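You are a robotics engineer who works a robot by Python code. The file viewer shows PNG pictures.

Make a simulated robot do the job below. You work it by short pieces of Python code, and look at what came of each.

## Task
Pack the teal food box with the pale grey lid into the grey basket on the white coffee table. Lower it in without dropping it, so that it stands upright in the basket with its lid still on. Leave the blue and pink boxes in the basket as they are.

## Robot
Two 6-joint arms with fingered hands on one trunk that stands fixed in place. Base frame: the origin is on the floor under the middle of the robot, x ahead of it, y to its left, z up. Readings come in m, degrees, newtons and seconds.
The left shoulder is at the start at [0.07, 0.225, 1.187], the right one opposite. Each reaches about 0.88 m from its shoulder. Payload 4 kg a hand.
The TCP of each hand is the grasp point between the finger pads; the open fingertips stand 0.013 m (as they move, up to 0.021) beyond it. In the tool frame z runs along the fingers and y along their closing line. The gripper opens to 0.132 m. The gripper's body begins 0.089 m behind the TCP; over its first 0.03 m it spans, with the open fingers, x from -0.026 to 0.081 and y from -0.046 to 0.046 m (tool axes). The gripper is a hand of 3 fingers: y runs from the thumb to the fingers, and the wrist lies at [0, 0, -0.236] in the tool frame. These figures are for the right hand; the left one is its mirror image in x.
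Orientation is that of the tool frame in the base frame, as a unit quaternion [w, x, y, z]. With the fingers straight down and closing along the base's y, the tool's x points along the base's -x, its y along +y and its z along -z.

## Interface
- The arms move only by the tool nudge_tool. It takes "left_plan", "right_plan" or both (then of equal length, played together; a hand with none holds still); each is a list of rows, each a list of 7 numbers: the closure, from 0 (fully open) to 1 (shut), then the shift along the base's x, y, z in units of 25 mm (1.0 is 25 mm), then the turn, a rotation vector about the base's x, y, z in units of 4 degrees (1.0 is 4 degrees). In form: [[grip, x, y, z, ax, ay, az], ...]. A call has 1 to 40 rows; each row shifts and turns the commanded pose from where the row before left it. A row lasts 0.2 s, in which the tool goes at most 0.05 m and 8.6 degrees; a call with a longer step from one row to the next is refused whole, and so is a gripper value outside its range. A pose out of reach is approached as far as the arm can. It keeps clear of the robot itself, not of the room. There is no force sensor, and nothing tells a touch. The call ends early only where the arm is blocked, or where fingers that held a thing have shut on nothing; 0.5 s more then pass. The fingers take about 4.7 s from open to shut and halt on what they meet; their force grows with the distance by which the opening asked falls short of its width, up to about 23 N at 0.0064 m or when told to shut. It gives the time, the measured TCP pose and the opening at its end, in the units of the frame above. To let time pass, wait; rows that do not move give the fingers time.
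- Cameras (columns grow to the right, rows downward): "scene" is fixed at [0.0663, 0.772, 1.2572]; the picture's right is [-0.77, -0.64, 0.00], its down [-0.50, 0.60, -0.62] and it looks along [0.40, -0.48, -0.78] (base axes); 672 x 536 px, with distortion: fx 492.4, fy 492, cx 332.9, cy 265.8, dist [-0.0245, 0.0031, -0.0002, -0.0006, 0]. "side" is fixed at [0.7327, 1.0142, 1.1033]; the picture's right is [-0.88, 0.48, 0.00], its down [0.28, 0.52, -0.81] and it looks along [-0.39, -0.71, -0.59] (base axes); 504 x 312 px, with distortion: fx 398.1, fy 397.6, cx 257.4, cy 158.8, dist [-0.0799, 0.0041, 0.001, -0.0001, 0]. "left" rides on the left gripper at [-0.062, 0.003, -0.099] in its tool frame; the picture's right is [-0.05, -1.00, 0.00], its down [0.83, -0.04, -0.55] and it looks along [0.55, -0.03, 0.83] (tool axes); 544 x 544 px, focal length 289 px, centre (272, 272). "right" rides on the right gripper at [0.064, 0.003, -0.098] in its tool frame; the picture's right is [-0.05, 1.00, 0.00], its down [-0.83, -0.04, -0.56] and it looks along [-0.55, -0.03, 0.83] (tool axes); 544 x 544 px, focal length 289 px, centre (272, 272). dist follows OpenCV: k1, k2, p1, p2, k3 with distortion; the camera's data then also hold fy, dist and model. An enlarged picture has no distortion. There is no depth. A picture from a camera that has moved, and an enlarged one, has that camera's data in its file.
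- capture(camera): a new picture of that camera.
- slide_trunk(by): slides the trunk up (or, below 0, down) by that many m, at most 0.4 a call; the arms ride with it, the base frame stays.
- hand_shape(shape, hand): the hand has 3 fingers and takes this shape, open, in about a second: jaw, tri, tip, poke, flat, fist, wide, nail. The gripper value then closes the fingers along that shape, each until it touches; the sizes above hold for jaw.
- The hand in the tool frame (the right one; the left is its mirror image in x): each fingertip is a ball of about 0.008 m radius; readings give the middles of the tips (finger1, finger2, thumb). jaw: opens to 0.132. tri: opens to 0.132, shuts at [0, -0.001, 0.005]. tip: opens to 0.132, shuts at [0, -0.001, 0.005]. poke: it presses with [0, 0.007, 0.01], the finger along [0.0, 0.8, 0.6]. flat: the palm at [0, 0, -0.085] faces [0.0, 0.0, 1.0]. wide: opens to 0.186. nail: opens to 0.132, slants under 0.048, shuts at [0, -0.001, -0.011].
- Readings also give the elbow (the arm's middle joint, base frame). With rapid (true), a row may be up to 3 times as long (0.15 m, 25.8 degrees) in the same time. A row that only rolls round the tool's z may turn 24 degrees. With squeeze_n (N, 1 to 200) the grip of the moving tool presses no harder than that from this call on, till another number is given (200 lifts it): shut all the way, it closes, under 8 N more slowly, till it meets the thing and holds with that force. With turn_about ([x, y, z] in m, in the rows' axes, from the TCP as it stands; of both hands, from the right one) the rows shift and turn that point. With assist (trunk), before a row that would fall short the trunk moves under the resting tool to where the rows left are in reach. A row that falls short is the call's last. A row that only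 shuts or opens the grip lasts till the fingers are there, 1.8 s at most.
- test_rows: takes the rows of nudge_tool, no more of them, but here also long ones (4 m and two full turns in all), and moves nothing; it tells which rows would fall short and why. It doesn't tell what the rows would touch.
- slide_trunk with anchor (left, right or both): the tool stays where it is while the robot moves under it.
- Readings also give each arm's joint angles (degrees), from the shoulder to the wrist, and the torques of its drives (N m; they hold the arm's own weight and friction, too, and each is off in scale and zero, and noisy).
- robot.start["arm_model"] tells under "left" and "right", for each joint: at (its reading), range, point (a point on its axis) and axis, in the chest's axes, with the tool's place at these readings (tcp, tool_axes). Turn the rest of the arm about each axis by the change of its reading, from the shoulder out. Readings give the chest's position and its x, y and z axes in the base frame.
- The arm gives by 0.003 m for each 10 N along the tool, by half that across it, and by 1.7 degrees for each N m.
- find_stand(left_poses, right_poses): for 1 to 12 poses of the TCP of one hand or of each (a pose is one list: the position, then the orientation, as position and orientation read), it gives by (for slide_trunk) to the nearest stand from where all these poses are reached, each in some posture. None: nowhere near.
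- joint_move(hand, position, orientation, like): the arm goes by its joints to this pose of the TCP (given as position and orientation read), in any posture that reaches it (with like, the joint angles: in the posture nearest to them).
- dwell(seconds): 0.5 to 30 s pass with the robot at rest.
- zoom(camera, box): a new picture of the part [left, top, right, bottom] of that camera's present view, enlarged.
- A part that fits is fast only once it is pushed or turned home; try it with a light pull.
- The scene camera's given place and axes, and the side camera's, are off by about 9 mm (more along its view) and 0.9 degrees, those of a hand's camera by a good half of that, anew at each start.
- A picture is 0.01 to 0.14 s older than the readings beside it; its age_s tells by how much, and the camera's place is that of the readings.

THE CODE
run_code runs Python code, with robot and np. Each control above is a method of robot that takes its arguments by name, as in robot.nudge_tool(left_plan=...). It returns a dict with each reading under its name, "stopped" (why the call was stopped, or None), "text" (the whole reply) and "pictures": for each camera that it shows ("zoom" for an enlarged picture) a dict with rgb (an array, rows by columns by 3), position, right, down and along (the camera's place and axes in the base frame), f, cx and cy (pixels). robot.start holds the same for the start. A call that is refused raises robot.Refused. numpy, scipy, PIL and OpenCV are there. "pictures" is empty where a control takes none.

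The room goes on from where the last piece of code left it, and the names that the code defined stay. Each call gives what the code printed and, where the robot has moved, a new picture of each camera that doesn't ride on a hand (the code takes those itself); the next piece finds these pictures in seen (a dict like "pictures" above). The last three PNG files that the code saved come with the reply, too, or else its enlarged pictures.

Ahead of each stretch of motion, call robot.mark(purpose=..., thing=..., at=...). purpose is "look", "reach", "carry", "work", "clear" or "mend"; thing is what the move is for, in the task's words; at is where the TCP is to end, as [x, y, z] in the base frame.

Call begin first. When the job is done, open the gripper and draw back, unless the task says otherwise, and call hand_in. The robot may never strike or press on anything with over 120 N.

Request:
begin()

```text
The code runs in /workdir/runs/start0.
t: 0.0
left_position: [0.2899, 0.3446, 0.7229]
left_orientation: [0.003, -0.001, 1.0, -0.002]
left_width: 0.1319
left_shape: jaw
left_fingertips: [[-0.0117, 0.0738, 0.0049], [0.0121, 0.0742, 0.0052], [0.0006, -0.0748, 0.0041]]
left_joint angles: [118.4, 59.3, 0.0, 130.6, 43.9, 34.1, -4.8]
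left_joint torques: [8.67, -3.08, 0.35, 2.13, -0.07, 0.11, -0.03]
left_elbow: [0.2276, 0.5023, 1.238]
right_position: [0.6325, 0.0264, 0.7362]
right_orientation: [-0.006, 0.004, 1.0, -0.005]
right_width: 0.1317
right_shape: jaw
right_fingertips: [[0.0113, 0.0734, 0.0059], [-0.0117, 0.0741, 0.0047], [0.0004, -0.0752, 0.0044]]
right_joint angles: [84.7, -24.3, 0.0, 27.7, -3.5, -57.3, -63.5]
right_joint torques: [13.58, -1.08, -0.83, -6.61, -0.31, 0.13, -0.04]
right_elbow: [0.3615, -0.0875, 1.1289]
trunk travel left (down, up): [-0.72, 0.12]
chest position: [0.0236, 0.0001, 1.187]
chest axes: [[0.9998, -0.0001, -0.0191], [0.0001, 1.0, -0.0001], [0.0191, 0.0, 0.9998]]
at 0 s; pictures: scene, side
```

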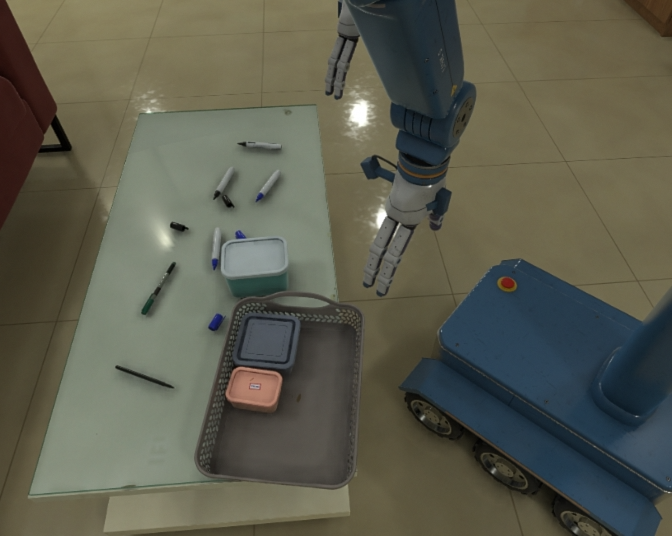

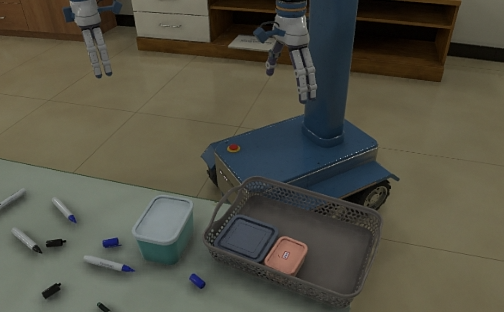

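```python
from PIL import Image
print(robot.start.keys())
for k,p in robot.start['pictures'].items():
    print(k,{a:b for a,b in p.items() if a!='rgb'})
print(robot.start['arm_model'])
Z={}
def zm(name,cam,box):
    r=robot.zoom(camera=cam,box=box)
    p=r['pictures']['zoom']; Z[name]=p
    Image.fromarray(p['rgb']).save(name+'.png')
    print(name,p['rgb'].shape,{a:b for a,b in p.items() if a!='rgb'})
zm('s1','scene',[200,215,320,315])
zm('d1','side',[115,180,215,280])
zm('s2','scene',[175,280,385,500])
```

```text
dict_keys(['stopped', 'text', 't', 'left_position', 'left_orientation', 'left_width', 'left_shape', 'left_fingertips', 'left_joint angles', 'left_joint torques', 'left_elbow', 'right_position', 'right_orientation', 'right_width', 'right_shape', 'right_fingertips', 'right_joint angles', 'right_joint torques', 'right_elbow', 'trunk travel left (down, up)', 'chest position', 'chest axes', 'pictures', 'arm_model'])
scene {'position': array([0.0663, 0.772 , 1.2572]), 'right': array([-0.7661, -0.6427,  0.    ]), 'down': array([-0.5018,  0.5981, -0.6248]), 'along': array([ 0.4016, -0.4787, -0.7808]), 'f': 492.4, 'cx': 332.9, 'cy': 265.8, 'fy': 492.0, 'dist': array([-0.0245,  0.0031, -0.0002, -0.0006,  0.    ]), 'model': 'radial', 'age_s': 0.044}
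right {'position': array([0.571 , 0.0321, 0.8346]), 'right': array([ 0.0582,  0.9982, -0.0111]), 'down': array([ 0.8361, -0.0427,  0.547 ]), 'along': array([ 0.5456, -0.0412, -0.8371]), 'f': 288.8, 'cx': 272.0, 'cy': 272.0, 'age_s': 0.033}
left {'position': array([0.3537, 0.3477, 0.8227]), 'right': array([ 0.0534, -0.9986,  0.0029]), 'down': array([-0.8336, -0.043 ,  0.5508]), 'along': array([-0.5499, -0.0318, -0.8347]), 'f': 288.8, 'cx': 272.0, 'cy': 272.0, 'age_s': 0.044}
side {'position': array([0.7327, 1.0142, 1.1033]), 'right': array([-0.8766,  0.4813,  0.    ]), 'down': array([ 0.2837,  0.5168, -0.8077]), 'along': array([-0.3887, -0.7081, -0.5895]), 'f': 398.1, 'cx': 257.4, 'cy': 158.8, 'fy': 397.6, 'dist': array([-0.0799,  0.0041,  0.001 , -0.0001,  0.    ]), 'model': 'radial', 'age_s': 0.059}
{'left': {'at': [118.39, 59.25, 0.0, 130.64, 43.93, 34.06, -4.75], 'range': [[-66.0, 170.0], [-23.0, 147.0], [0.0, 0.0], [2.0, 144.0], [-164.0, 164.0], [-115.0, 115.0], [-172.0, 172.0]], 'point': [[0.0473, 0.1549, 0.0014], [0.0473, 0.2249, 0.0014], [0.0903, 0.3081, 0.0257], [0.2056, 0.5022, 0.0564], [0.2338, 0.4649, -0.0386], [0.2519, 0.344, -0.2166], [0.2543, 0.3439, -0.2715]], 'axis': [[0.0, -1.0, -0.0001], [-0.4923, 0.0, 0.8704], [0.0, 0.0, 0.0], [-0.7481, 0.5112, -0.423], [-0.0837, 0.5597, 0.8244], [0.9955, 0.0842, 0.0439], [-0.0442, 0.0021, 0.999]], 'slides': [False, False, False, False, False, False, False], 'tcp': [0.2624, 0.3436, -0.4527], 'tool_axes': [[-0.999, -0.0014, -0.0442], [-0.0013, 1.0, -0.0021], [0.0442, -0.0021, -0.999]]}, 'right': {'at': [84.67, -24.31, 0.0, 27.66, -3.5, -57.3, -63.54], 'range': [[-66.0, 170.0], [-23.0, 147.0], [0.0, 0.0], [2.0, 144.0], [-164.0, 164.0], [-115.0, 115.0], [-172.0, 172.0]], 'point': [[0.0473, -0.1551, 0.0013], [0.0473, -0.2251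, 0.0013], [0.1352, -0.1852, -0.0052], [0.3382, -0.0923, -0.0503], [0.4311, -0.0495, -0.0778], [0.5975, 0.0292, -0.1906], [0.599, 0.0286, -0.2456]], 'axis': [[0.0, -1.0, -0.0001], [-0.0739, 0.0001, -0.9973], [0.0, 0.0, 0.0], [-0.4105, 0.9114, 0.0305], [0.7707, 0.3646, -0.5226], [0.4395, -0.898, 0.0216], [0.028, -0.0104, -0.9996]], 'slides': [False, False, False, False, False, False, False], 'tcp': [0.6041, 0.0267, -0.4269], 'tool_axes': [[-0.9996, 0.0063, -0.0281], [0.0066, 0.9999, -0.0102], [0.028, -0.0104, -0.9996]]}}
s1 (538, 672, 3) {'position': array([0.0663, 0.772 , 1.2572]), 'right': array([-0.7661, -0.6427,  0.    ]), 'down': array([-0.5018,  0.5981, -0.6248]), 'along': array([ 0.4016, -0.4787, -0.7808]), 'f': 2639.1, 'cx': 727.0, 'cy': 272.9, 'age_s': 0.044}
d1 (313, 504, 3) {'position': array([0.7327, 1.0142, 1.1033]), 'right': array([-0.8766,  0.4813,  0.    ]), 'down': array([ 0.2837,  0.5168, -0.8077]), 'along': array([-0.3887, -0.7081, -0.5895]), 'f': 1218.3, 'cx': 538.6, 'cy': -65.3, 'age_s': 0.059}
s2 (538, 672, 3) {'position': array([0.0663, 0.772 , 1.2572]), 'right': array([-0.7661, -0.6427,  0.    ]), 'down': array([-0.5018,  0.5981, -0.6248]), 'along': array([ 0.4016, -0.4787, -0.7808]), 'f': 1192.0, 'cx': 464.8, 'cy': -34.5, 'age_s': 0.044}
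at 0 s; pictures: s1.png, d1.png, s2.png
```

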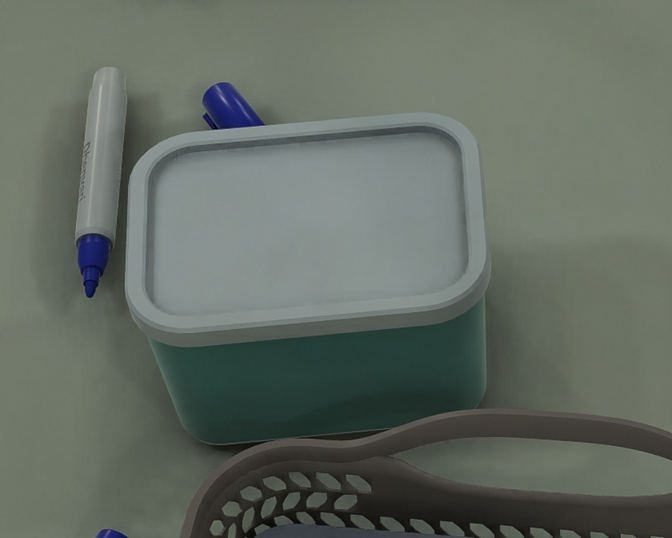

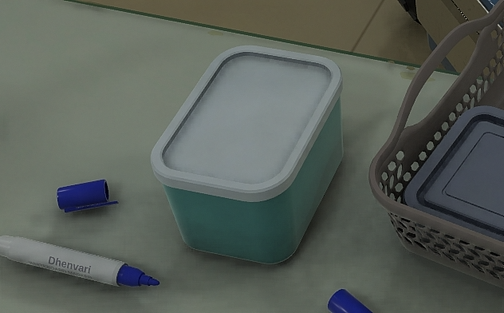

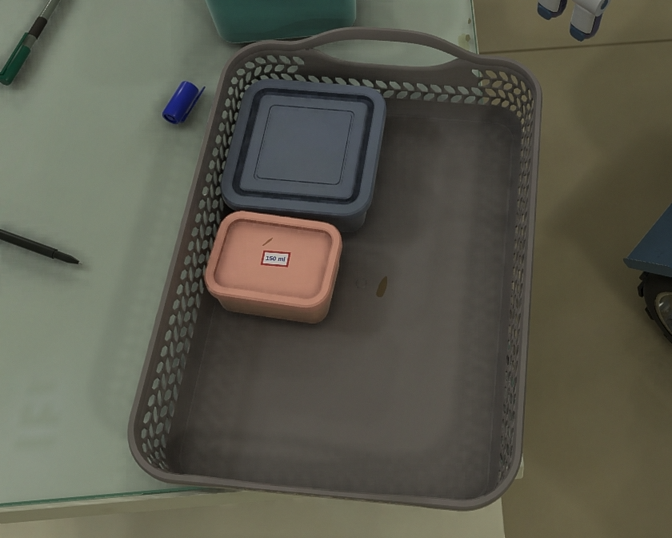

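```python
zm('d2','side',[195,165,395,312])
for k in ['left','right']:
    p=robot.start['pictures'][k]; Z[k+'0']=p
    Image.fromarray(p['rgb']).resize((1088,1088),Image.BICUBIC).save(k+'0.png')
```

```text
d2 (313, 504, 3) {'position': array([0.7327, 1.0142, 1.1033]), 'right': array([-0.8766,  0.4813,  0.    ]), 'down': array([ 0.2837,  0.5168, -0.8077]), 'along': array([-0.3887, -0.7081, -0.5895]), 'f': 827.4, 'cx': 171.4, 'cy': -13.0, 'age_s': 0.059}
at 0 s; pictures: d2.png, left0.png, right0.png
```

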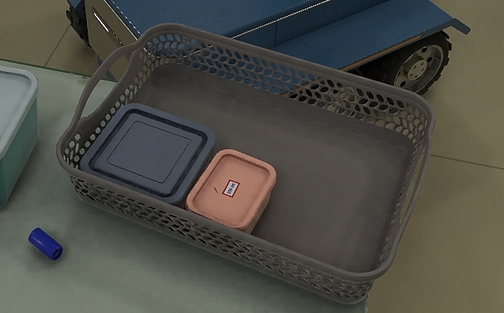

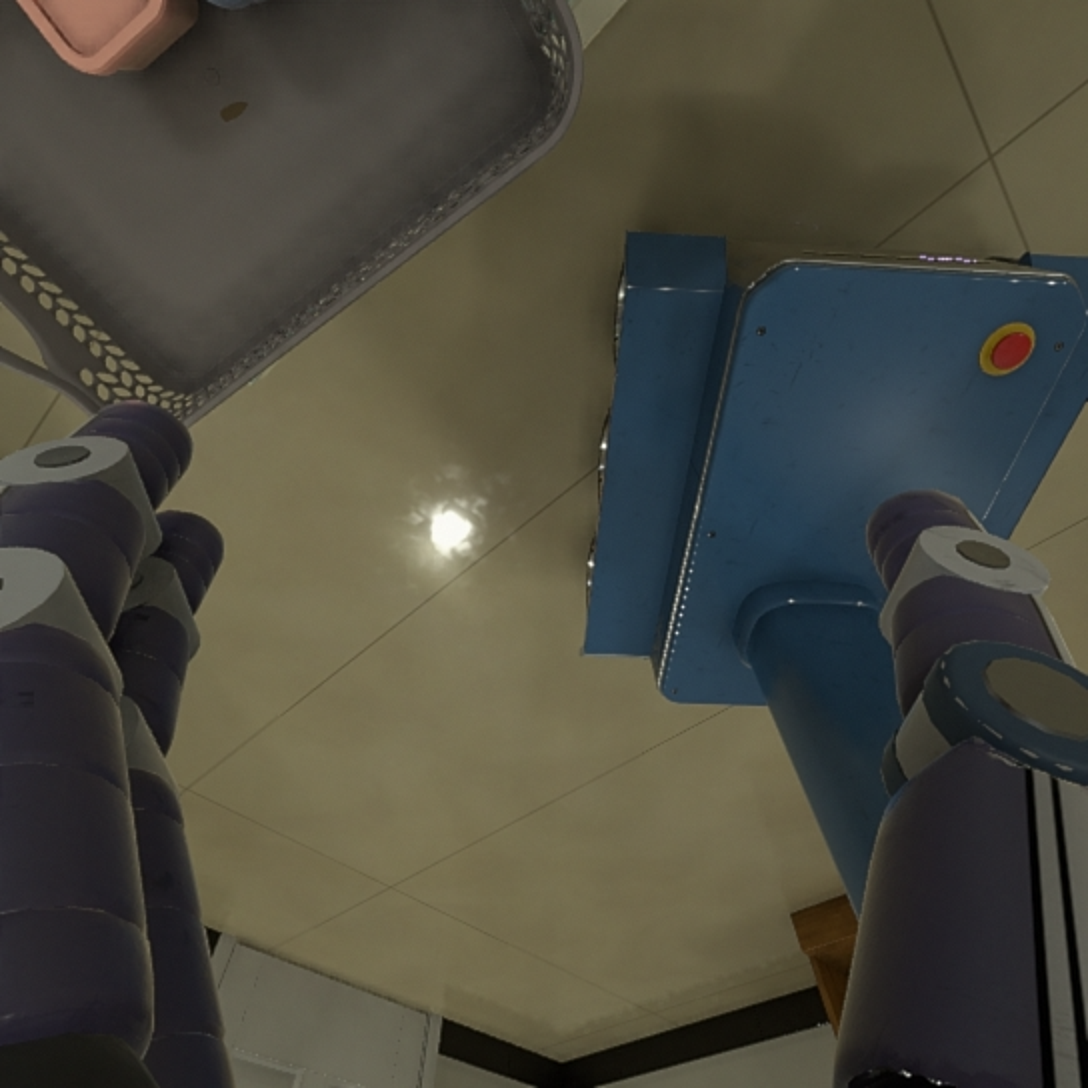

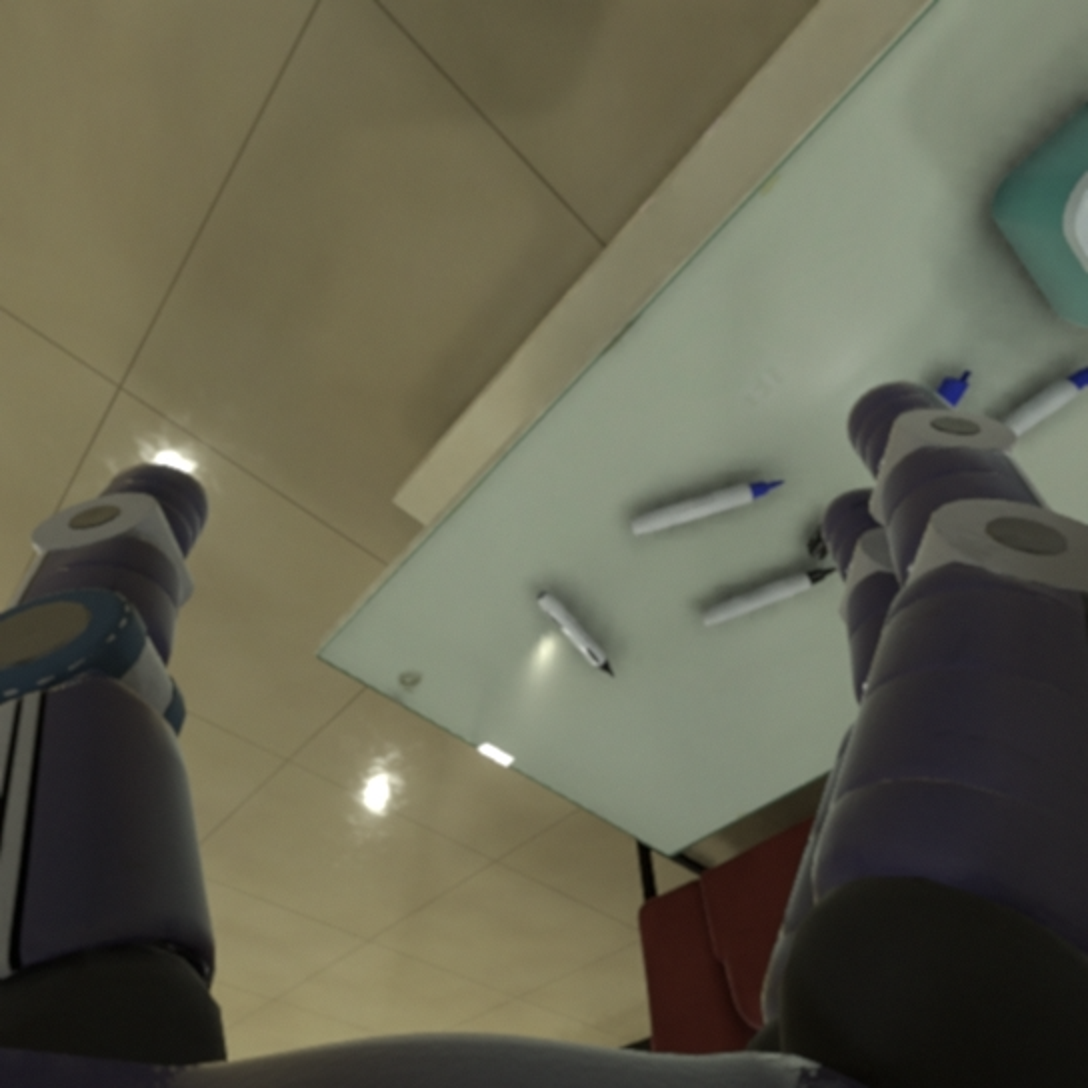

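```python
zm('s3','scene',[160,95,330,245])
zm('d3','side',[0,175,140,312])
zm('s4','scene',[390,240,560,420])
zm('d4','side',[180,100,320,190])
a=np.zeros((538,672+504,3),np.uint8)
a[:,:672]=Z['s4']['rgb']; a[:313,672:]=Z['d4']['rgb']
Image.fromarray(Z['s3']['rgb']).resize((1344,1076),Image.BICUBIC).save('s3.png')
Image.fromarray(Z['d3']['rgb']).resize((1008,626),Image.BICUBIC).save('d3.png')
import os
os.remove('s4.png');os.remove('d4.png')
Image.fromarray(a).save('sd4.png')
```

```text
s3 (538, 672, 3) {'position': array([0.0663, 0.772 , 1.2572]), 'right': array([-0.7661, -0.6427,  0.    ]), 'down': array([-0.5018,  0.5981, -0.6248]), 'along': array([ 0.4016, -0.4787, -0.7808]), 'f': 1753.2, 'cx': 650.4, 'cy': 611.6, 'age_s': 0.044}
d3 (313, 504, 3) {'position': array([0.7327, 1.0142, 1.1033]), 'right': array([-0.8766,  0.4813,  0.    ]), 'down': array([ 0.2837,  0.5168, -0.8077]), 'along': array([-0.3887, -0.7081, -0.5895]), 'f': 861.0, 'cx': 591.1, 'cy': -35.3, 'age_s': 0.059}
s4 (538, 672, 3) {'position': array([0.0663, 0.772 , 1.2572]), 'right': array([-0.7661, -0.6427,  0.    ]), 'down': array([-0.5018,  0.5981, -0.6248]), 'along': array([ 0.4016, -0.4787, -0.7808]), 'f': 1458.2, 'cx': -87.9, 'cy': 76.7, 'age_s': 0.044}
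d4 (313, 504, 3) {'position': array([0.7327, 1.0142, 1.1033]), 'right': array([-0.8766,  0.4813,  0.    ]), 'down': array([ 0.2837,  0.5168, -0.8077]), 'along': array([-0.3887, -0.7081, -0.5895]), 'f': 1375.6, 'cx': 277.6, 'cy': 204.3, 'age_s': 0.059}
at 0 s; pictures: s3.png, d3.png, sd4.png
```

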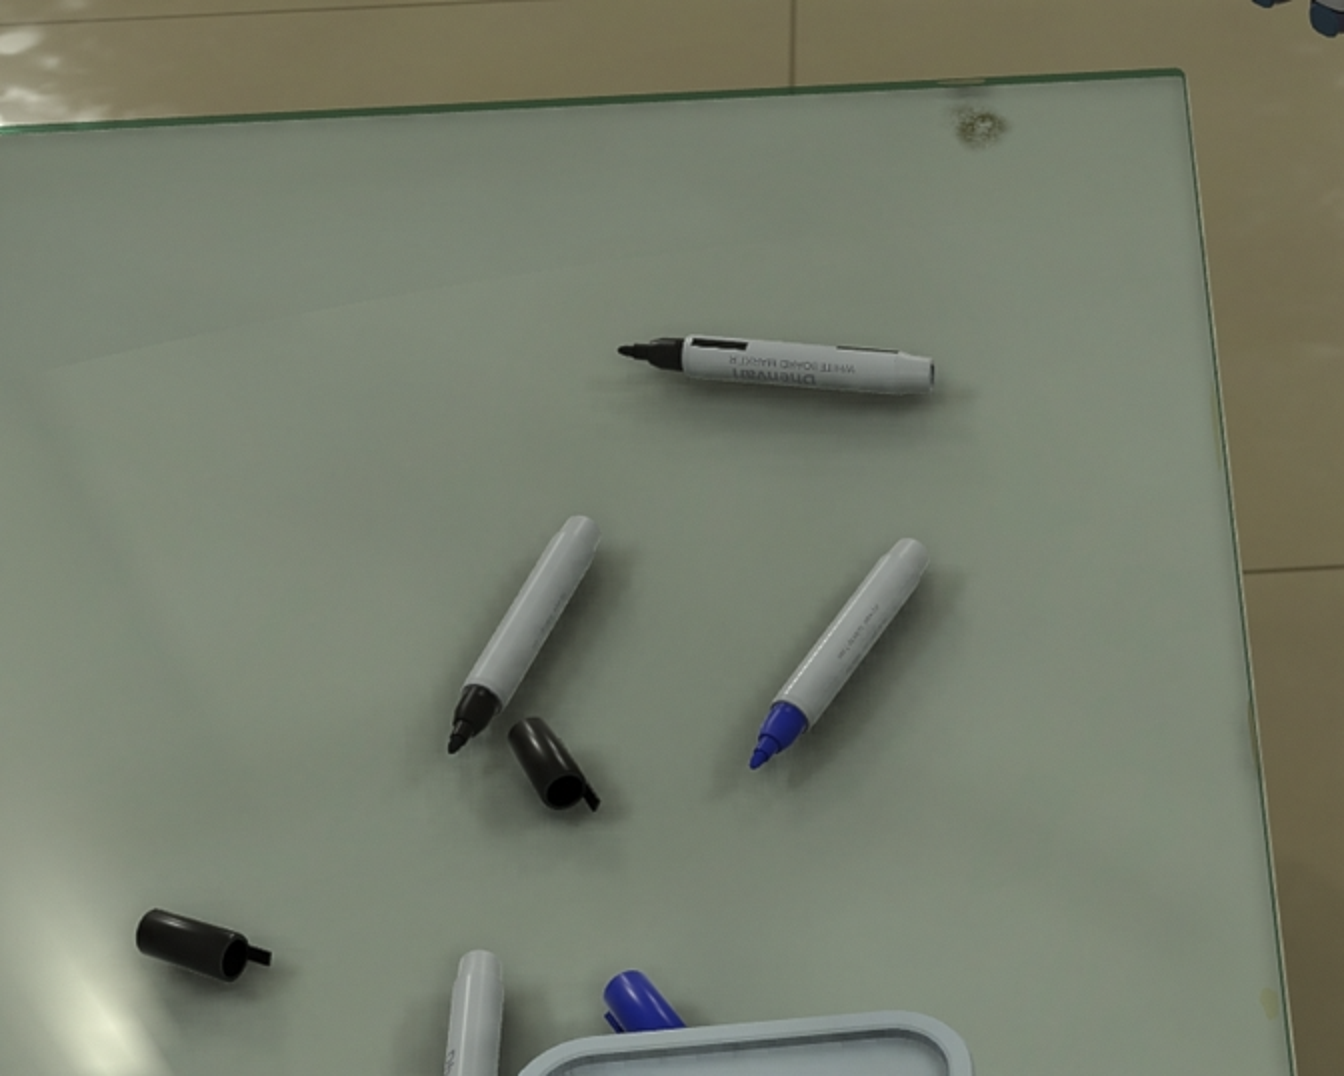

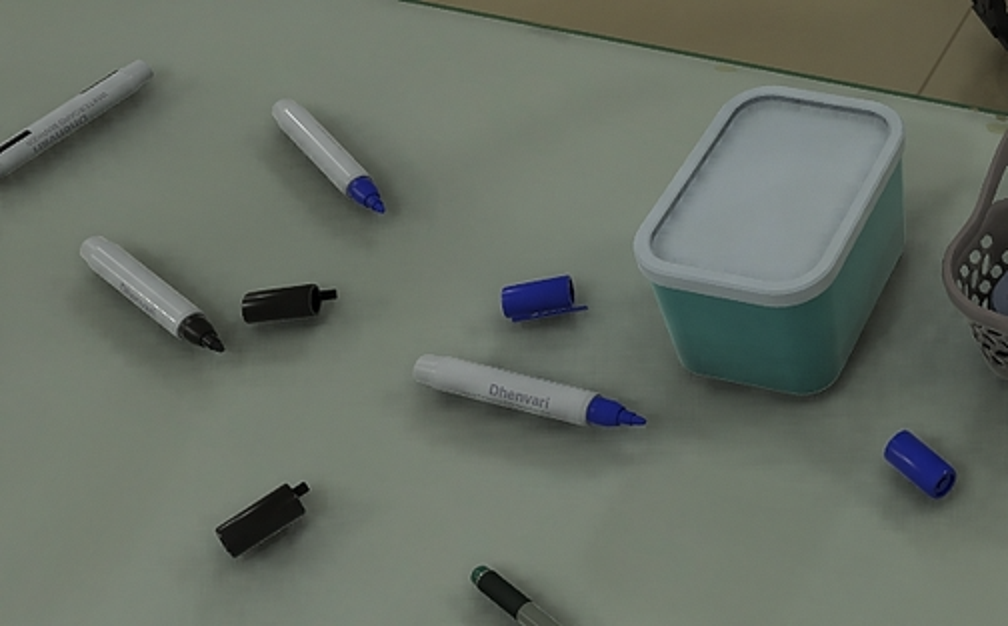

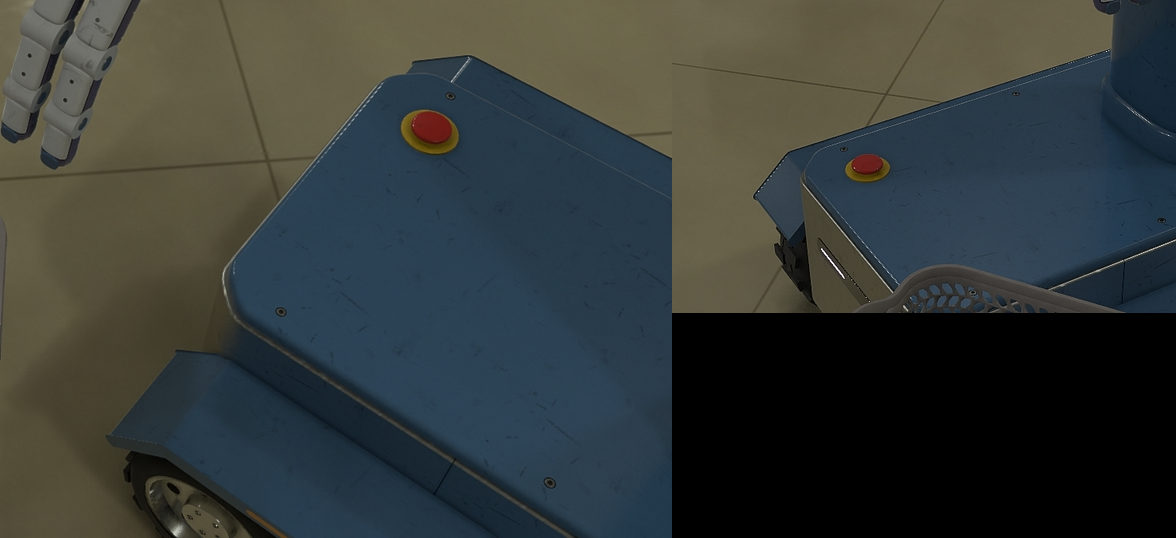

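```python
zm('s5','scene',[350,205,470,305])
zm('s6','scene',[285,30,397,120])
zm('d5','side',[245,45,345,110])
zm('d6','side',[60,30,150,86])
for n in ['s5','s6','d5','d6']: os.remove(n+'.png')
a=np.zeros((538,672*2,3),np.uint8)
a[:,:672]=Z['s5']['rgb']; a[:,672:]=Z['s6']['rgb']
Image.fromarray(a).save('s56.png')
a=np.concatenate([Z['d5']['rgb'],Z['d6']['rgb']],1)
Image.fromarray(a).save('d56.png')
```

```text
s5 (538, 672, 3) {'position': array([0.0663, 0.772 , 1.2572]), 'right': array([-0.7661, -0.6427,  0.    ]), 'down': array([-0.5018,  0.5981, -0.6248]), 'along': array([ 0.4016, -0.4787, -0.7808]), 'f': 2637.0, 'cx': -77.9, 'cy': 326.6, 'age_s': 0.044}
s6 (538, 672, 3) {'position': array([0.0663, 0.772 , 1.2572]), 'right': array([-0.7661, -0.6427,  0.    ]), 'down': array([-0.5018,  0.5981, -0.6248]), 'along': array([ 0.4016, -0.4787, -0.7808]), 'f': 2904.5, 'cx': 287.4, 'cy': 1399.9, 'age_s': 0.044}
d5 (313, 504, 3) {'position': array([0.7327, 1.0142, 1.1033]), 'right': array([-0.8766,  0.4813,  0.    ]), 'down': array([ 0.2837,  0.5168, -0.8077]), 'along': array([-0.3887, -0.7081, -0.5895]), 'f': 1875.9, 'cx': 72.5, 'cy': 543.2, 'age_s': 0.059}
d6 (313, 504, 3) {'position': array([0.7327, 1.0142, 1.1033]), 'right': array([-0.8766,  0.4813,  0.    ]), 'down': array([ 0.2837,  0.5168, -0.8077]), 'along': array([-0.3887, -0.7081, -0.5895]), 'f': 2091.3, 'cx': 1070.9, 'cy': 699.2, 'age_s': 0.059}
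at 0 s; pictures: s56.png, d56.png
```

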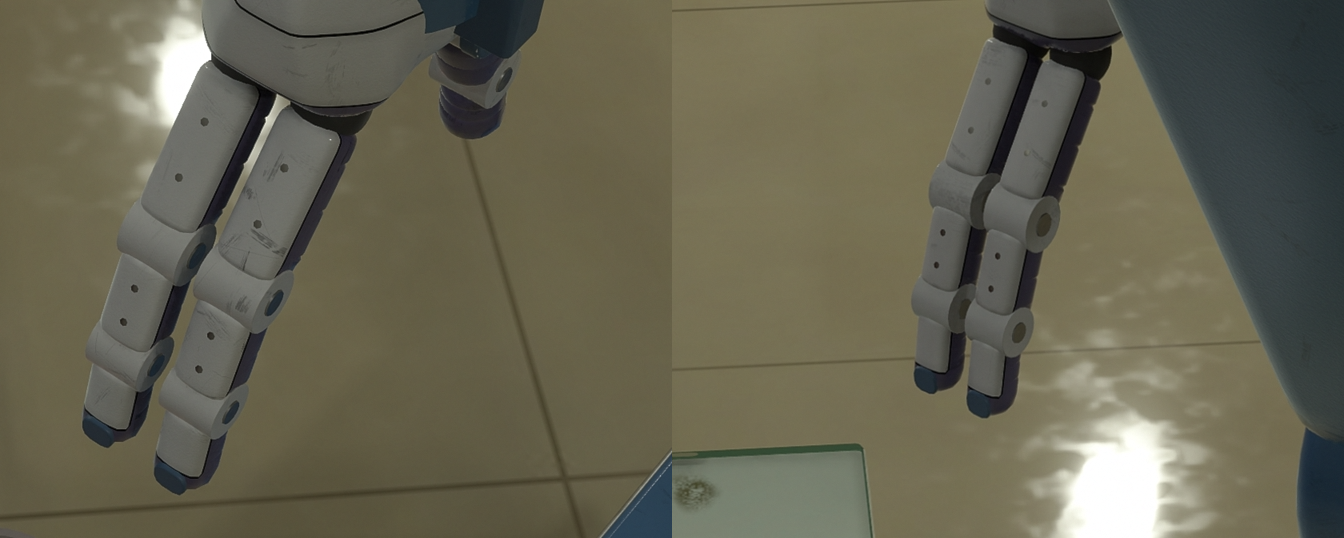

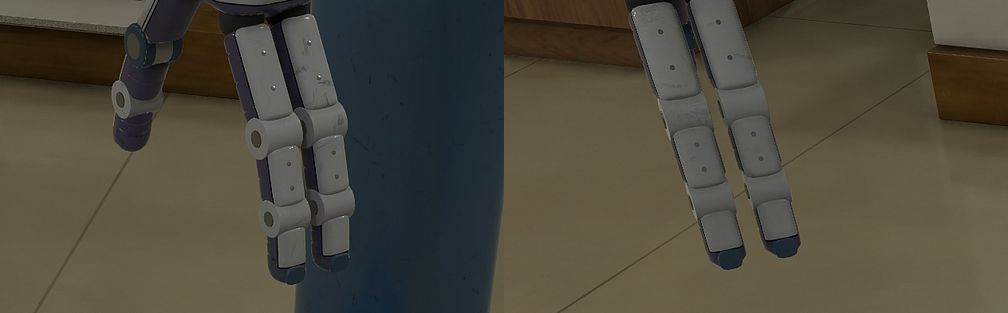

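```python
from scipy.spatial.transform import Rotation as Rot
from scipy.optimize import least_squares
np.set_printoptions(precision=4,suppress=True)
def q2R(q): return Rot.from_quat([q[1],q[2],q[3],q[0]])
def R2q(R):
    q=R.as_quat(); return [q[3],q[0],q[1],q[2]]
S=robot.start
def tips(r,h): return np.array(r[h+'_position'])+q2R(r[h+'_orientation']).apply(np.array(r[h+'_fingertips']))
TL=tips(S,'left');TR=tips(S,'right');print(TL,TR)
def camof(n): return {'s':0,'d':1,'l':2,'r':3}[n[0]]
corr=np.zeros((4,6))
def pose(n,c=None):
    c=corr if c is None else c
    p=Z[n]; M=np.stack([p['right'],p['down'],p['along']],1); k=c[camof(n)]
    return p['position']+M@k[:3], M@Rot.from_rotvec(k[3:]).as_matrix()
def proj(n,X,c=None):
    o,M=pose(n,c); v=(np.array(X)-o)@M; p=Z[n]
    return np.stack([p['cx']+p['f']*v[...,0]/v[...,2],p['cy']+p['f']*v[...,1]/v[...,2]],-1)
def ray(n,uv):
    o,M=pose(n);p=Z[n]; d=M@np.array([(uv[0]-p['cx'])/p['f'],(uv[1]-p['cy'])/p['f'],1]); return o,d/np.linalg.norm(d)
def onz(n,uv,z):
    o,d=ray(n,uv); return o+d*(z-o[2])/d[2]
def tri(obs):
    A=np.zeros((3,3));b=np.zeros(3)
    for n,uv in obs:
        o,d=ray(n,uv);P=np.eye(3)-np.outer(d,d);A+=P;b+=P@o
    return np.linalg.solve(A,b)
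h=lambda u,v:(u/2,v/2)
pts={
'dtip':[('s1',(90,296)),('d1',(159,283))],
'stain':[('s2',(382,287)),('left0',h(233,111))],
'label':[('s2',(276,258)),('d2',(231,188))],
'estop':[('s4',(432,125)),('d4',(867-672,162)),('left0',h(1012,351))],
'scr1':[('s4',(451,96)),('d4',(844-672,149)),('left0',h(1059,347))],
'scr2':[('s4',(281,312)),('d4',(973-672,292)),('left0',h(761,331))],
'scr3':[('s4',(549,483)),('d4',(1161-672,220)),('left0',h(711,535))],
'btip':[('s3',h(753,767)),('d3',h(383,211)),('right0',h(783,483))],
'ktip':[('s3',h(451,751)),('d3',h(223,350)),('right0',h(833,570))],
'k2tip':[('s3',h(619,351)),('right0',h(613,675))],
'tstain':[('s3',h(981,127)),('right0',h(409,679))],
'tcorner':[('s3',h(1184,70)),('right0',h(318,655))],
'clip1':[('s3',h(270,958)),('d3',h(306,486))],
'clip2':[('s3',h(596,806)),('d3',h(337,294))],
'ystain':[('s3',h(1270,1002)),('d3',h(726,68)),('right0',h(767,187))],
'tile':[('s4',(268,160)),('left0',h(991,156))],
}
known=[(TL[0],[('s5',(113,418)),('d5',(286,265))]),(TL[1],[('s5',(187,464)),('d5',(331,254))]),(TL[2],[('s5',(470,110)),('d5',(131,135))]),
(TR[0],[('s6',(992-672,396)),('d6',(781-504,240))]),(TR[1],[('s6',(938-672,372)),('d6',(726-504,251))])]
for X,o in known: print(X,tri(o))
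for k,o in pts.items(): print(k,tri(o))
def BA():
    global corr
    names=list(pts)
    x0=np.concatenate([corr.ravel()]+[tri(pts[k]) for k in names])
    sig=np.array([[.005,.005,.008,.009,.009,.009]]*2+[[.003,.003,.004,.006,.006,.006]]*2)
    def res(x):
        c=x[:24].reshape(4,6);r=[(c/sig).ravel()]
        for i,k in enumerate(names):
            X=x[24+3*i:27+3*i]
            for n,uv in pts[k]: r.append((proj(n,X,c)-uv)/(1.2 if n[0] in 'sd' else 0.8))
            if k=='tile': r.append([X[2]/0.002])
        for X,o in known:
            for n,uv in o: r.append((proj(n,X,c)-uv)/5)
        return np.concatenate(r)
    s=least_squares(res,x0,loss='soft_l1',f_scale=2);corr=s.x[:24].reshape(4,6)
    print(corr,s.cost)
    for i,k in enumerate(names):
        X=s.x[24+3*i:27+3*i];print(k,X,[np.round(proj(n,X)-uv,1) for n,uv in pts[k]])
BA()
for X,o in known: print(X,tri(o))
```

```text
[[0.3015 0.4184 0.7178]
 [0.2777 0.4188 0.7173]
 [0.2895 0.2698 0.7191]] [[ 0.6217  0.0998  0.7297]
 [ 0.6447  0.1004  0.7306]
 [ 0.6315 -0.0488  0.7326]]
[0.3015 0.4184 0.7178] [0.2945 0.4214 0.7134]
[0.2777 0.4188 0.7173] [0.2708 0.4213 0.7132]
[0.2895 0.2698 0.7191] [0.2838 0.2676 0.7118]
[0.6217 0.0998 0.7297] [0.6205 0.0949 0.7163]
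[0.6447 0.1004 0.7306] [0.6439 0.0953 0.7162]
dtip [0.7007 0.4216 0.4087]
stain [0.3627 0.5274 0.3976]
label [0.4143 0.5678 0.4529]
estop [ 0.2159 -0.1135  0.2468]
scr1 [ 0.22   -0.1651  0.2355]
scr2 [0.2203 0.1311 0.2414]
scr3 [-0.0066  0.1309  0.2469]
btip [0.7926 0.2088 0.4079]
ktip [0.8816 0.2692 0.4059]
k2tip [1.0132 0.0732 0.3946]
tstain [ 1.0294 -0.1506  0.3744]
tcorner [ 1.001  -0.2507  0.3627]
clip1 [0.8521 0.3727 0.3986]
clip2 [0.8226 0.2522 0.3987]
ystain [0.587  0.1691 0.3958]
tile [ 0.3995 -0.3144 -0.211 ]
[[ 0.0007 -0.0042  0.003   0.0159 -0.0049 -0.0004]
 [-0.0049  0.001   0.0035  0.0012  0.0034  0.0117]
 [ 0.0007 -0.0002  0.0062 -0.0039 -0.0038  0.0033]
 [ 0.0033  0.0012 -0.0007 -0.0034  0.0062 -0.0048]] 10.97631362763527
dtip [0.7058 0.4199 0.4251] [array([-0. ,  0.2]), array([-0.3, -0.3])]
stain [0.3645 0.5181 0.4206] [array([-0., -0.]), array([0., 0.])]
label [0.4237 0.5633 0.4608] [array([-0.1,  0.4]), array([-0.4, -0.3])]
estop [ 0.2236 -0.0955  0.2727] [array([-0.2,  0.3]), array([-0.2, -0.1]), array([0.2, 0.2])]
scr1 [ 0.2276 -0.1451  0.2623] [array([ 0.2, -0.1]), array([-0.3, -0.3]), array([-0.3, -0.2])]
scr2 [0.2283 0.1388 0.2631] [array([ 0. , -0.1]), array([0. , 0.1]), array([-0.,  0.])]
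scr3 [0.0081 0.1396 0.2675] [array([ 0. , -0.2]), array([ 0.9, -0.1]), array([ 0.3, -0.7])]
btip [0.7922 0.2097 0.4256] [array([-0.4, -0.2]), array([ 0.8, -0. ]), array([-0.3,  0.1])]
ktip [0.8797 0.2699 0.4238] [array([ 0.5, -0.3]), array([-0.8,  0.3]), array([ 0.4, -0.6])]
k2tip [1.0007 0.079  0.4257] [array([0. , 0.1]), array([0. , 0.1])]
tstain [ 1.0052 -0.1287  0.419 ] [array([0.1, 0.2]), array([0. , 0.2])]
tcorner [ 0.9646 -0.2112  0.4223] [array([0.1, 0.1]), array([0. , 0.2])]
clip1 [0.8538 0.3726 0.419 ] [array([-0.,  0.]), array([-0., -0.])]
clip2 [0.8242 0.2542 0.4198] [array([-0.,  0.]), array([-0. , -0.1])]
ystain [0.5909 0.1699 0.4124] [array([0.3, 0. ]), array([-0.1,  0.1]), array([0.2, 0.2])]
tile [ 0.3787 -0.1801 -0.0003] [array([-0.5, -0.3]), array([0. , 0.5])]
[0.3015 0.4184 0.7178] [0.3011 0.4195 0.7185]
[0.2777 0.4188 0.7173] [0.2775 0.4194 0.7181]
[0.2895 0.2698 0.7191] [0.2899 0.2683 0.7193]
[0.6217 0.0998 0.7297] [0.6219 0.0993 0.7299]
[0.6447 0.1004 0.7306] [0.645  0.0998 0.73  ]
at 0 s; pictures: none, as the robot has not moved
```

```python
zm('d7','side',[122,193,206,266])
Image.fromarray(Z['s1']['rgb']).resize((1344,1076),Image.BICUBIC).save('s1.png')
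Image.fromarray(Z['d7']['rgb']).resize((1512,939),Image.BICUBIC).save('d7.png')
```

```text
d7 (313, 504, 3) {'position': array([0.7327, 1.0142, 1.1033]), 'right': array([-0.8766,  0.4813,  0.    ]), 'down': array([ 0.2837,  0.5168, -0.8077]), 'along': array([-0.3887, -0.7081, -0.5895]), 'f': 1669.2, 'cx': 647.9, 'cy': -144.0, 'age_s': 0.059}
at 0 s; pictures: s1.png, d7.png
```

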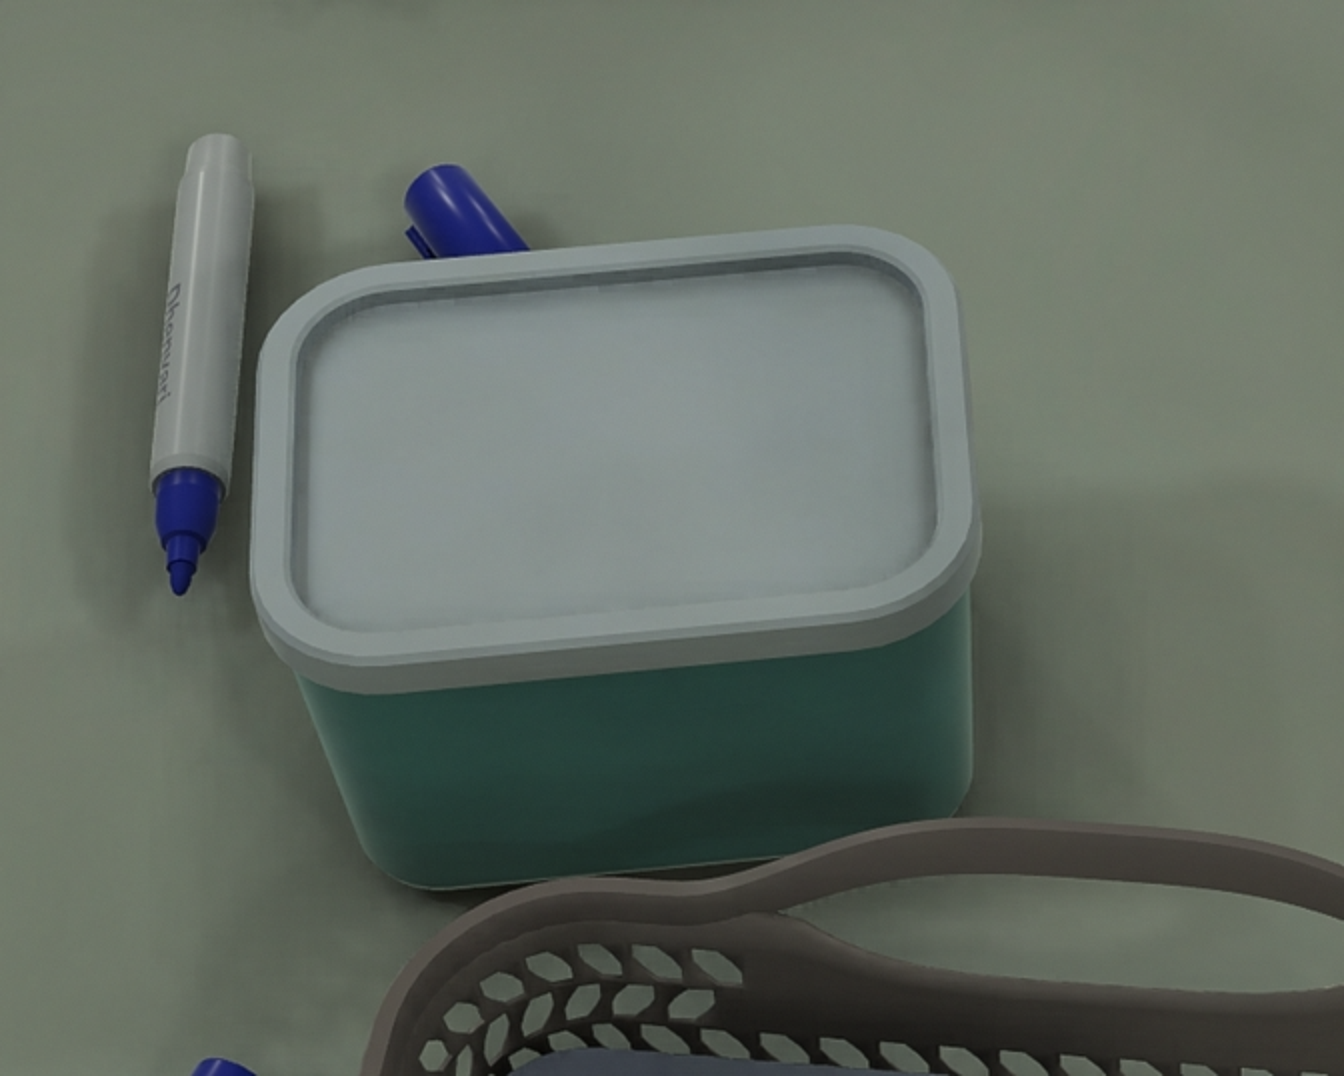

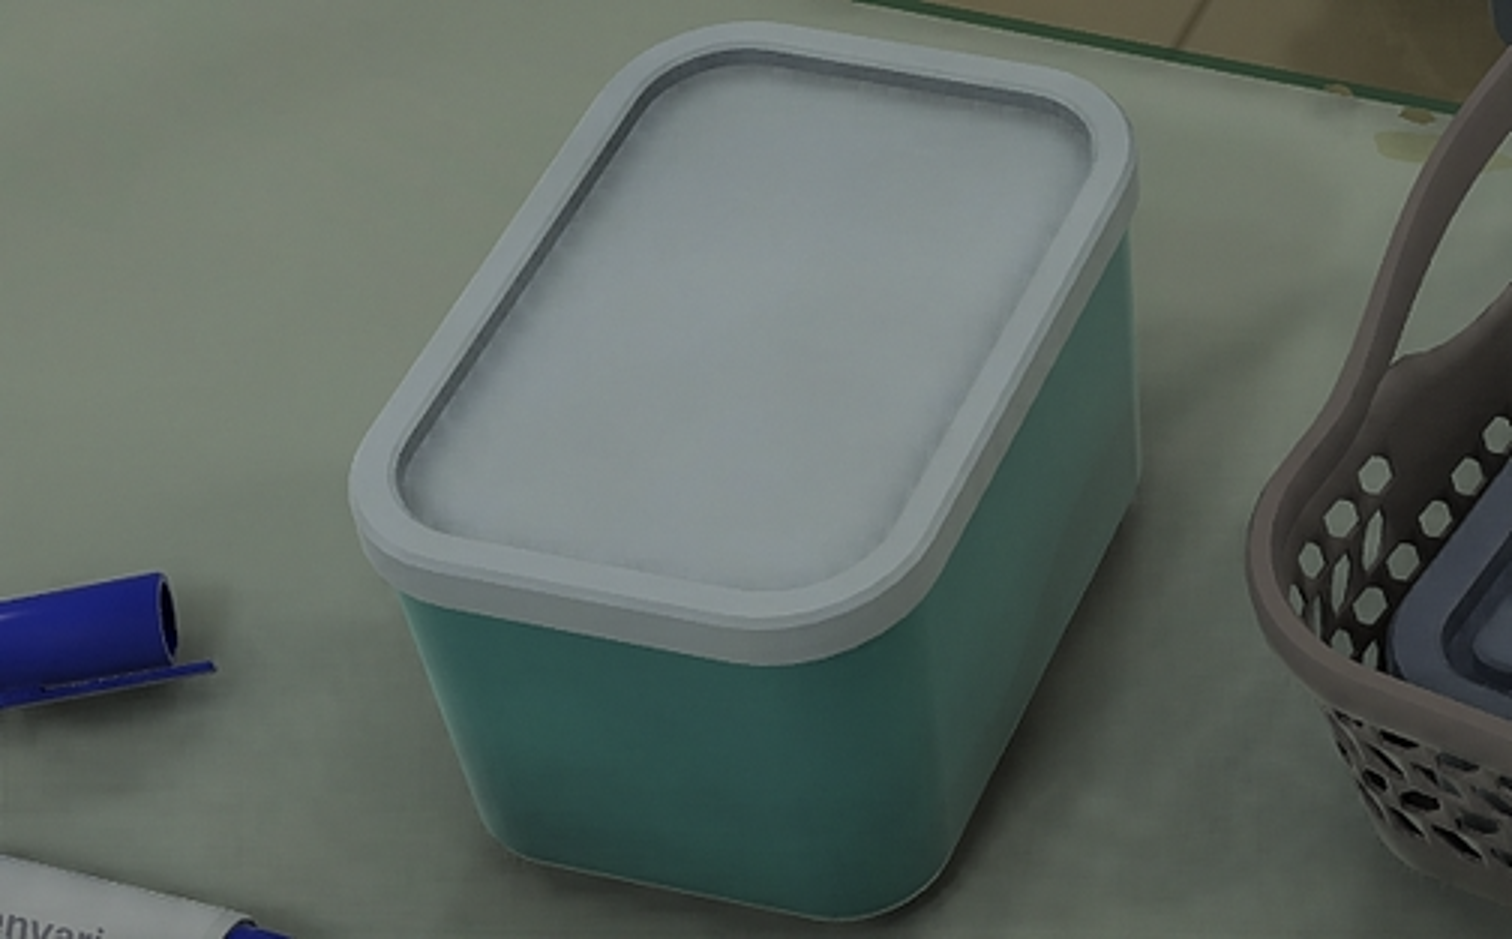

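```python
def sdf(P,cx,cy,th,a,b,r):
    c,s=np.cos(th),np.sin(th);d=P[:2]-[cx,cy];q=np.abs([c*d[0]+s*d[1],-s*d[0]+c*d[1]])-[a/2-r,b/2-r]
    return np.linalg.norm(np.maximum(q,0))+min(max(q),0)-r
def fit(obs,x0,zfix=None):
    def res(x):
        r=[sdf(onz(n,uv,x[6]),*x[:6]) for n,uv in obs]
        if zfix is not None: r.append(10*(x[6]-zfix))
        return np.array(r)*1000
    s=least_squares(res,x0);print(s.x,'deg',np.degrees(s.x[2]),'rms',np.sqrt(np.mean(s.fun**2)));return s.x
def O(n,k,l): return [(n,(u/k,v/k)) for u,v in l]
lid=fit(O('s1',2,[(400,263),(600,244),(800,227),(900,235),(950,280),(968,380),(977,490),(960,560),(900,607),(800,623),(600,644),(400,665),(310,655),(258,600),(252,500),(257,400),(275,325),(330,280)])+
 O('d7',3,[(750,21),(900,41),(1040,65),(1110,100),(1133,160),(1100,240),(1000,420),(920,565),(850,618),(760,628),(600,598),(450,570),(370,535),(350,480),(400,392),(500,240),(600,92),(670,37)]),[.58,.41,.75,.13,.09,.02,.5])
lidb=fit(O('s1',2,[(380,694),(600,672),(850,650),(930,622),(975,570),(310,678)])+O('d7',3,[(410,596),(600,640),(760,666),(860,645),(930,585),(1030,410),(1125,232)]),lid)
foot=fit(O('s1',2,[(380,870),(440,890),(600,874),(760,859),(955,812),(972,780)])+O('d7',3,[(495,838),(530,863),(700,895),(840,920),(920,892),(960,835),(1050,660),(1135,495)]),[.58,.41,.75,.11,.08,.02,.416])
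rim=fit(O('s2',1,[(215,100),(180,230),(150,340),(129,430),(140,468),(180,486),(470,509),(510,485),(524,430),(533,270),(542,110),(530,72),(500,57),(260,42),(230,58)])+
 O('d2',1,[(175,24),(250,44),(330,68),(405,91),(432,115),(385,270),(355,283),(280,256),(180,218),(80,180),(57,150),(145,33)]),[.38,.53,-.8,.36,.25,.04,.5])
pink=fit(O('s2',1,[(240,211),(325,222),(341,240),(334,275),(322,303),(300,307),(220,293),(205,275),(214,240)])+O('d2',1,[(228,149),(268,163),(276,177),(258,207),(240,228),(195,211),(186,200),(205,170)]),[.42,.56,.65,.09,.065,.015,.463])
blue=fit(O('s2',1,[(265,80),(370,87),(386,105),(378,150),(367,200),(345,217),(240,206),(222,188),(233,135),(245,92)])+O('d2',1,[(135,103),(205,125),(216,140),(195,172),(165,203),(90,174),(80,160),(105,127)]),[.49,.5,.65,.11,.11,.015,.463])
print('handle',tri([('s2',(375,29)),('d2',(100,68))]), tri([('s2',(310,497)),('d2',(420,195))]))
for uv in [(175,470),(500,490),(515,120),(400,103),(205,320),(490,300)]: print(uv,onz('s2',uv,.42))
for uv in [(0,505),(200,490),(478,50),(473,0),(523,470)]: print('table',uv,onz('s2',uv,.416))
```

```text
[0.6145 0.3731 0.8288 0.135  0.1005 0.0247 0.4999] deg 47.48821367064018 rms 0.5192386696731635
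[0.6146 0.3735 0.817  0.1365 0.0994 0.0263 0.4912] deg 46.80967075856093 rms 0.22297679622607106
[ 0.6132  0.3733  0.8106  0.1158  0.0771 -0.1168  0.415 ] deg 46.446227060223194 rms 0.9128720526406054
[ 0.3789  0.5255 -0.9595  0.3395  0.2551  0.0405  0.4829] deg -54.97546721402565 rms 1.2591795397942622
[0.4235 0.565  0.532  0.0907 0.0658 0.016  0.4646] deg 30.480696116391176 rms 0.5885551768717834
[0.4721 0.4842 0.5889 0.1126 0.1137 0.0205 0.4672] deg 33.74278099267176 rms 0.8631435805270704
handle [0.4814 0.3919 0.5111] [0.2827 0.6688 0.4794]
(175, 470) [0.3826 0.7045 0.42  ]
(500, 490) [0.2066 0.5729 0.42  ]
(515, 120) [0.38   0.3401 0.42  ]
(400, 103) [0.4636 0.3888 0.42  ]
(205, 320) [0.4464 0.6202 0.42  ]
(490, 300) [0.2966 0.4739 0.42  ]
table (0, 505) [0.4563 0.7945 0.416 ]
table (200, 490) [0.3614 0.702  0.416 ]
table (478, 50) [0.4503 0.3032 0.416 ]
table (473, 0) [0.4888 0.264  0.416 ]
table (523, 470) [0.2035 0.5519 0.416 ]
at 0 s; pictures: none, as the robot has not moved
```

```python
Lp=np.array(S['left_position']);LR=q2R(S['left_orientation'])
tl=lambda X:LR.inv().apply(X-Lp)
for a,b in zip([(204,121),(178,177),(134,289),(123,322)],[(264,53),(274,88),(289,164),(292,188)]): print('dot',tl(tri([('s5',a),('d5',b)])))
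for a,b in [((268,219),h(62,457)),((121,99),h(983,553)),((136,45),h(1055,693))]: print('hinge',tl(tri([('d5',a),('left0',b)])))
def onx(n,uv,x):
    o,d=ray(n,uv); return o+d*(x-o[0])/d[0]
print(tl(onx('d5',(257,139),.312)),tl(onx('d5',(268,219),.312)))
def down(yaw): return Rot.from_euler('z',yaw,degrees=True)*Rot.from_quat([0,1,0,0])
for yaws in [(47,-55),(47,125),(-133,-55),(47,35)]:
    poses=[[.6145,.3733,.47]+R2q(down(yaws[0])),[.6145,.3733,.62]+R2q(down(yaws[0])),[.30,.57,.62]+R2q(down(yaws[1])),[.30,.57,.47]+R2q(down(yaws[1]))]
    try: print(yaws,robot.find_stand(left_poses=poses)['text'])
    except Exception as e: print(e)
```

```text
dot [-0.0113  0.0474 -0.0828]
dot [-0.0113  0.0562 -0.0706]
dot [-0.0114  0.0707 -0.0422]
dot [-0.0114  0.0741 -0.0326]
hinge [-0.0207  0.0705 -0.0181]
hinge [-0.0114 -0.069  -0.0195]
hinge [-0.0087 -0.0616 -0.0474]
[-0.0225  0.0626 -0.0524] [-0.0224  0.0739 -0.0206]
(47, -55) by: None
(47, 125) by: None
(-133, -55) by: None
(47, 35) by: None
at 0 s; pictures: scene, side
```

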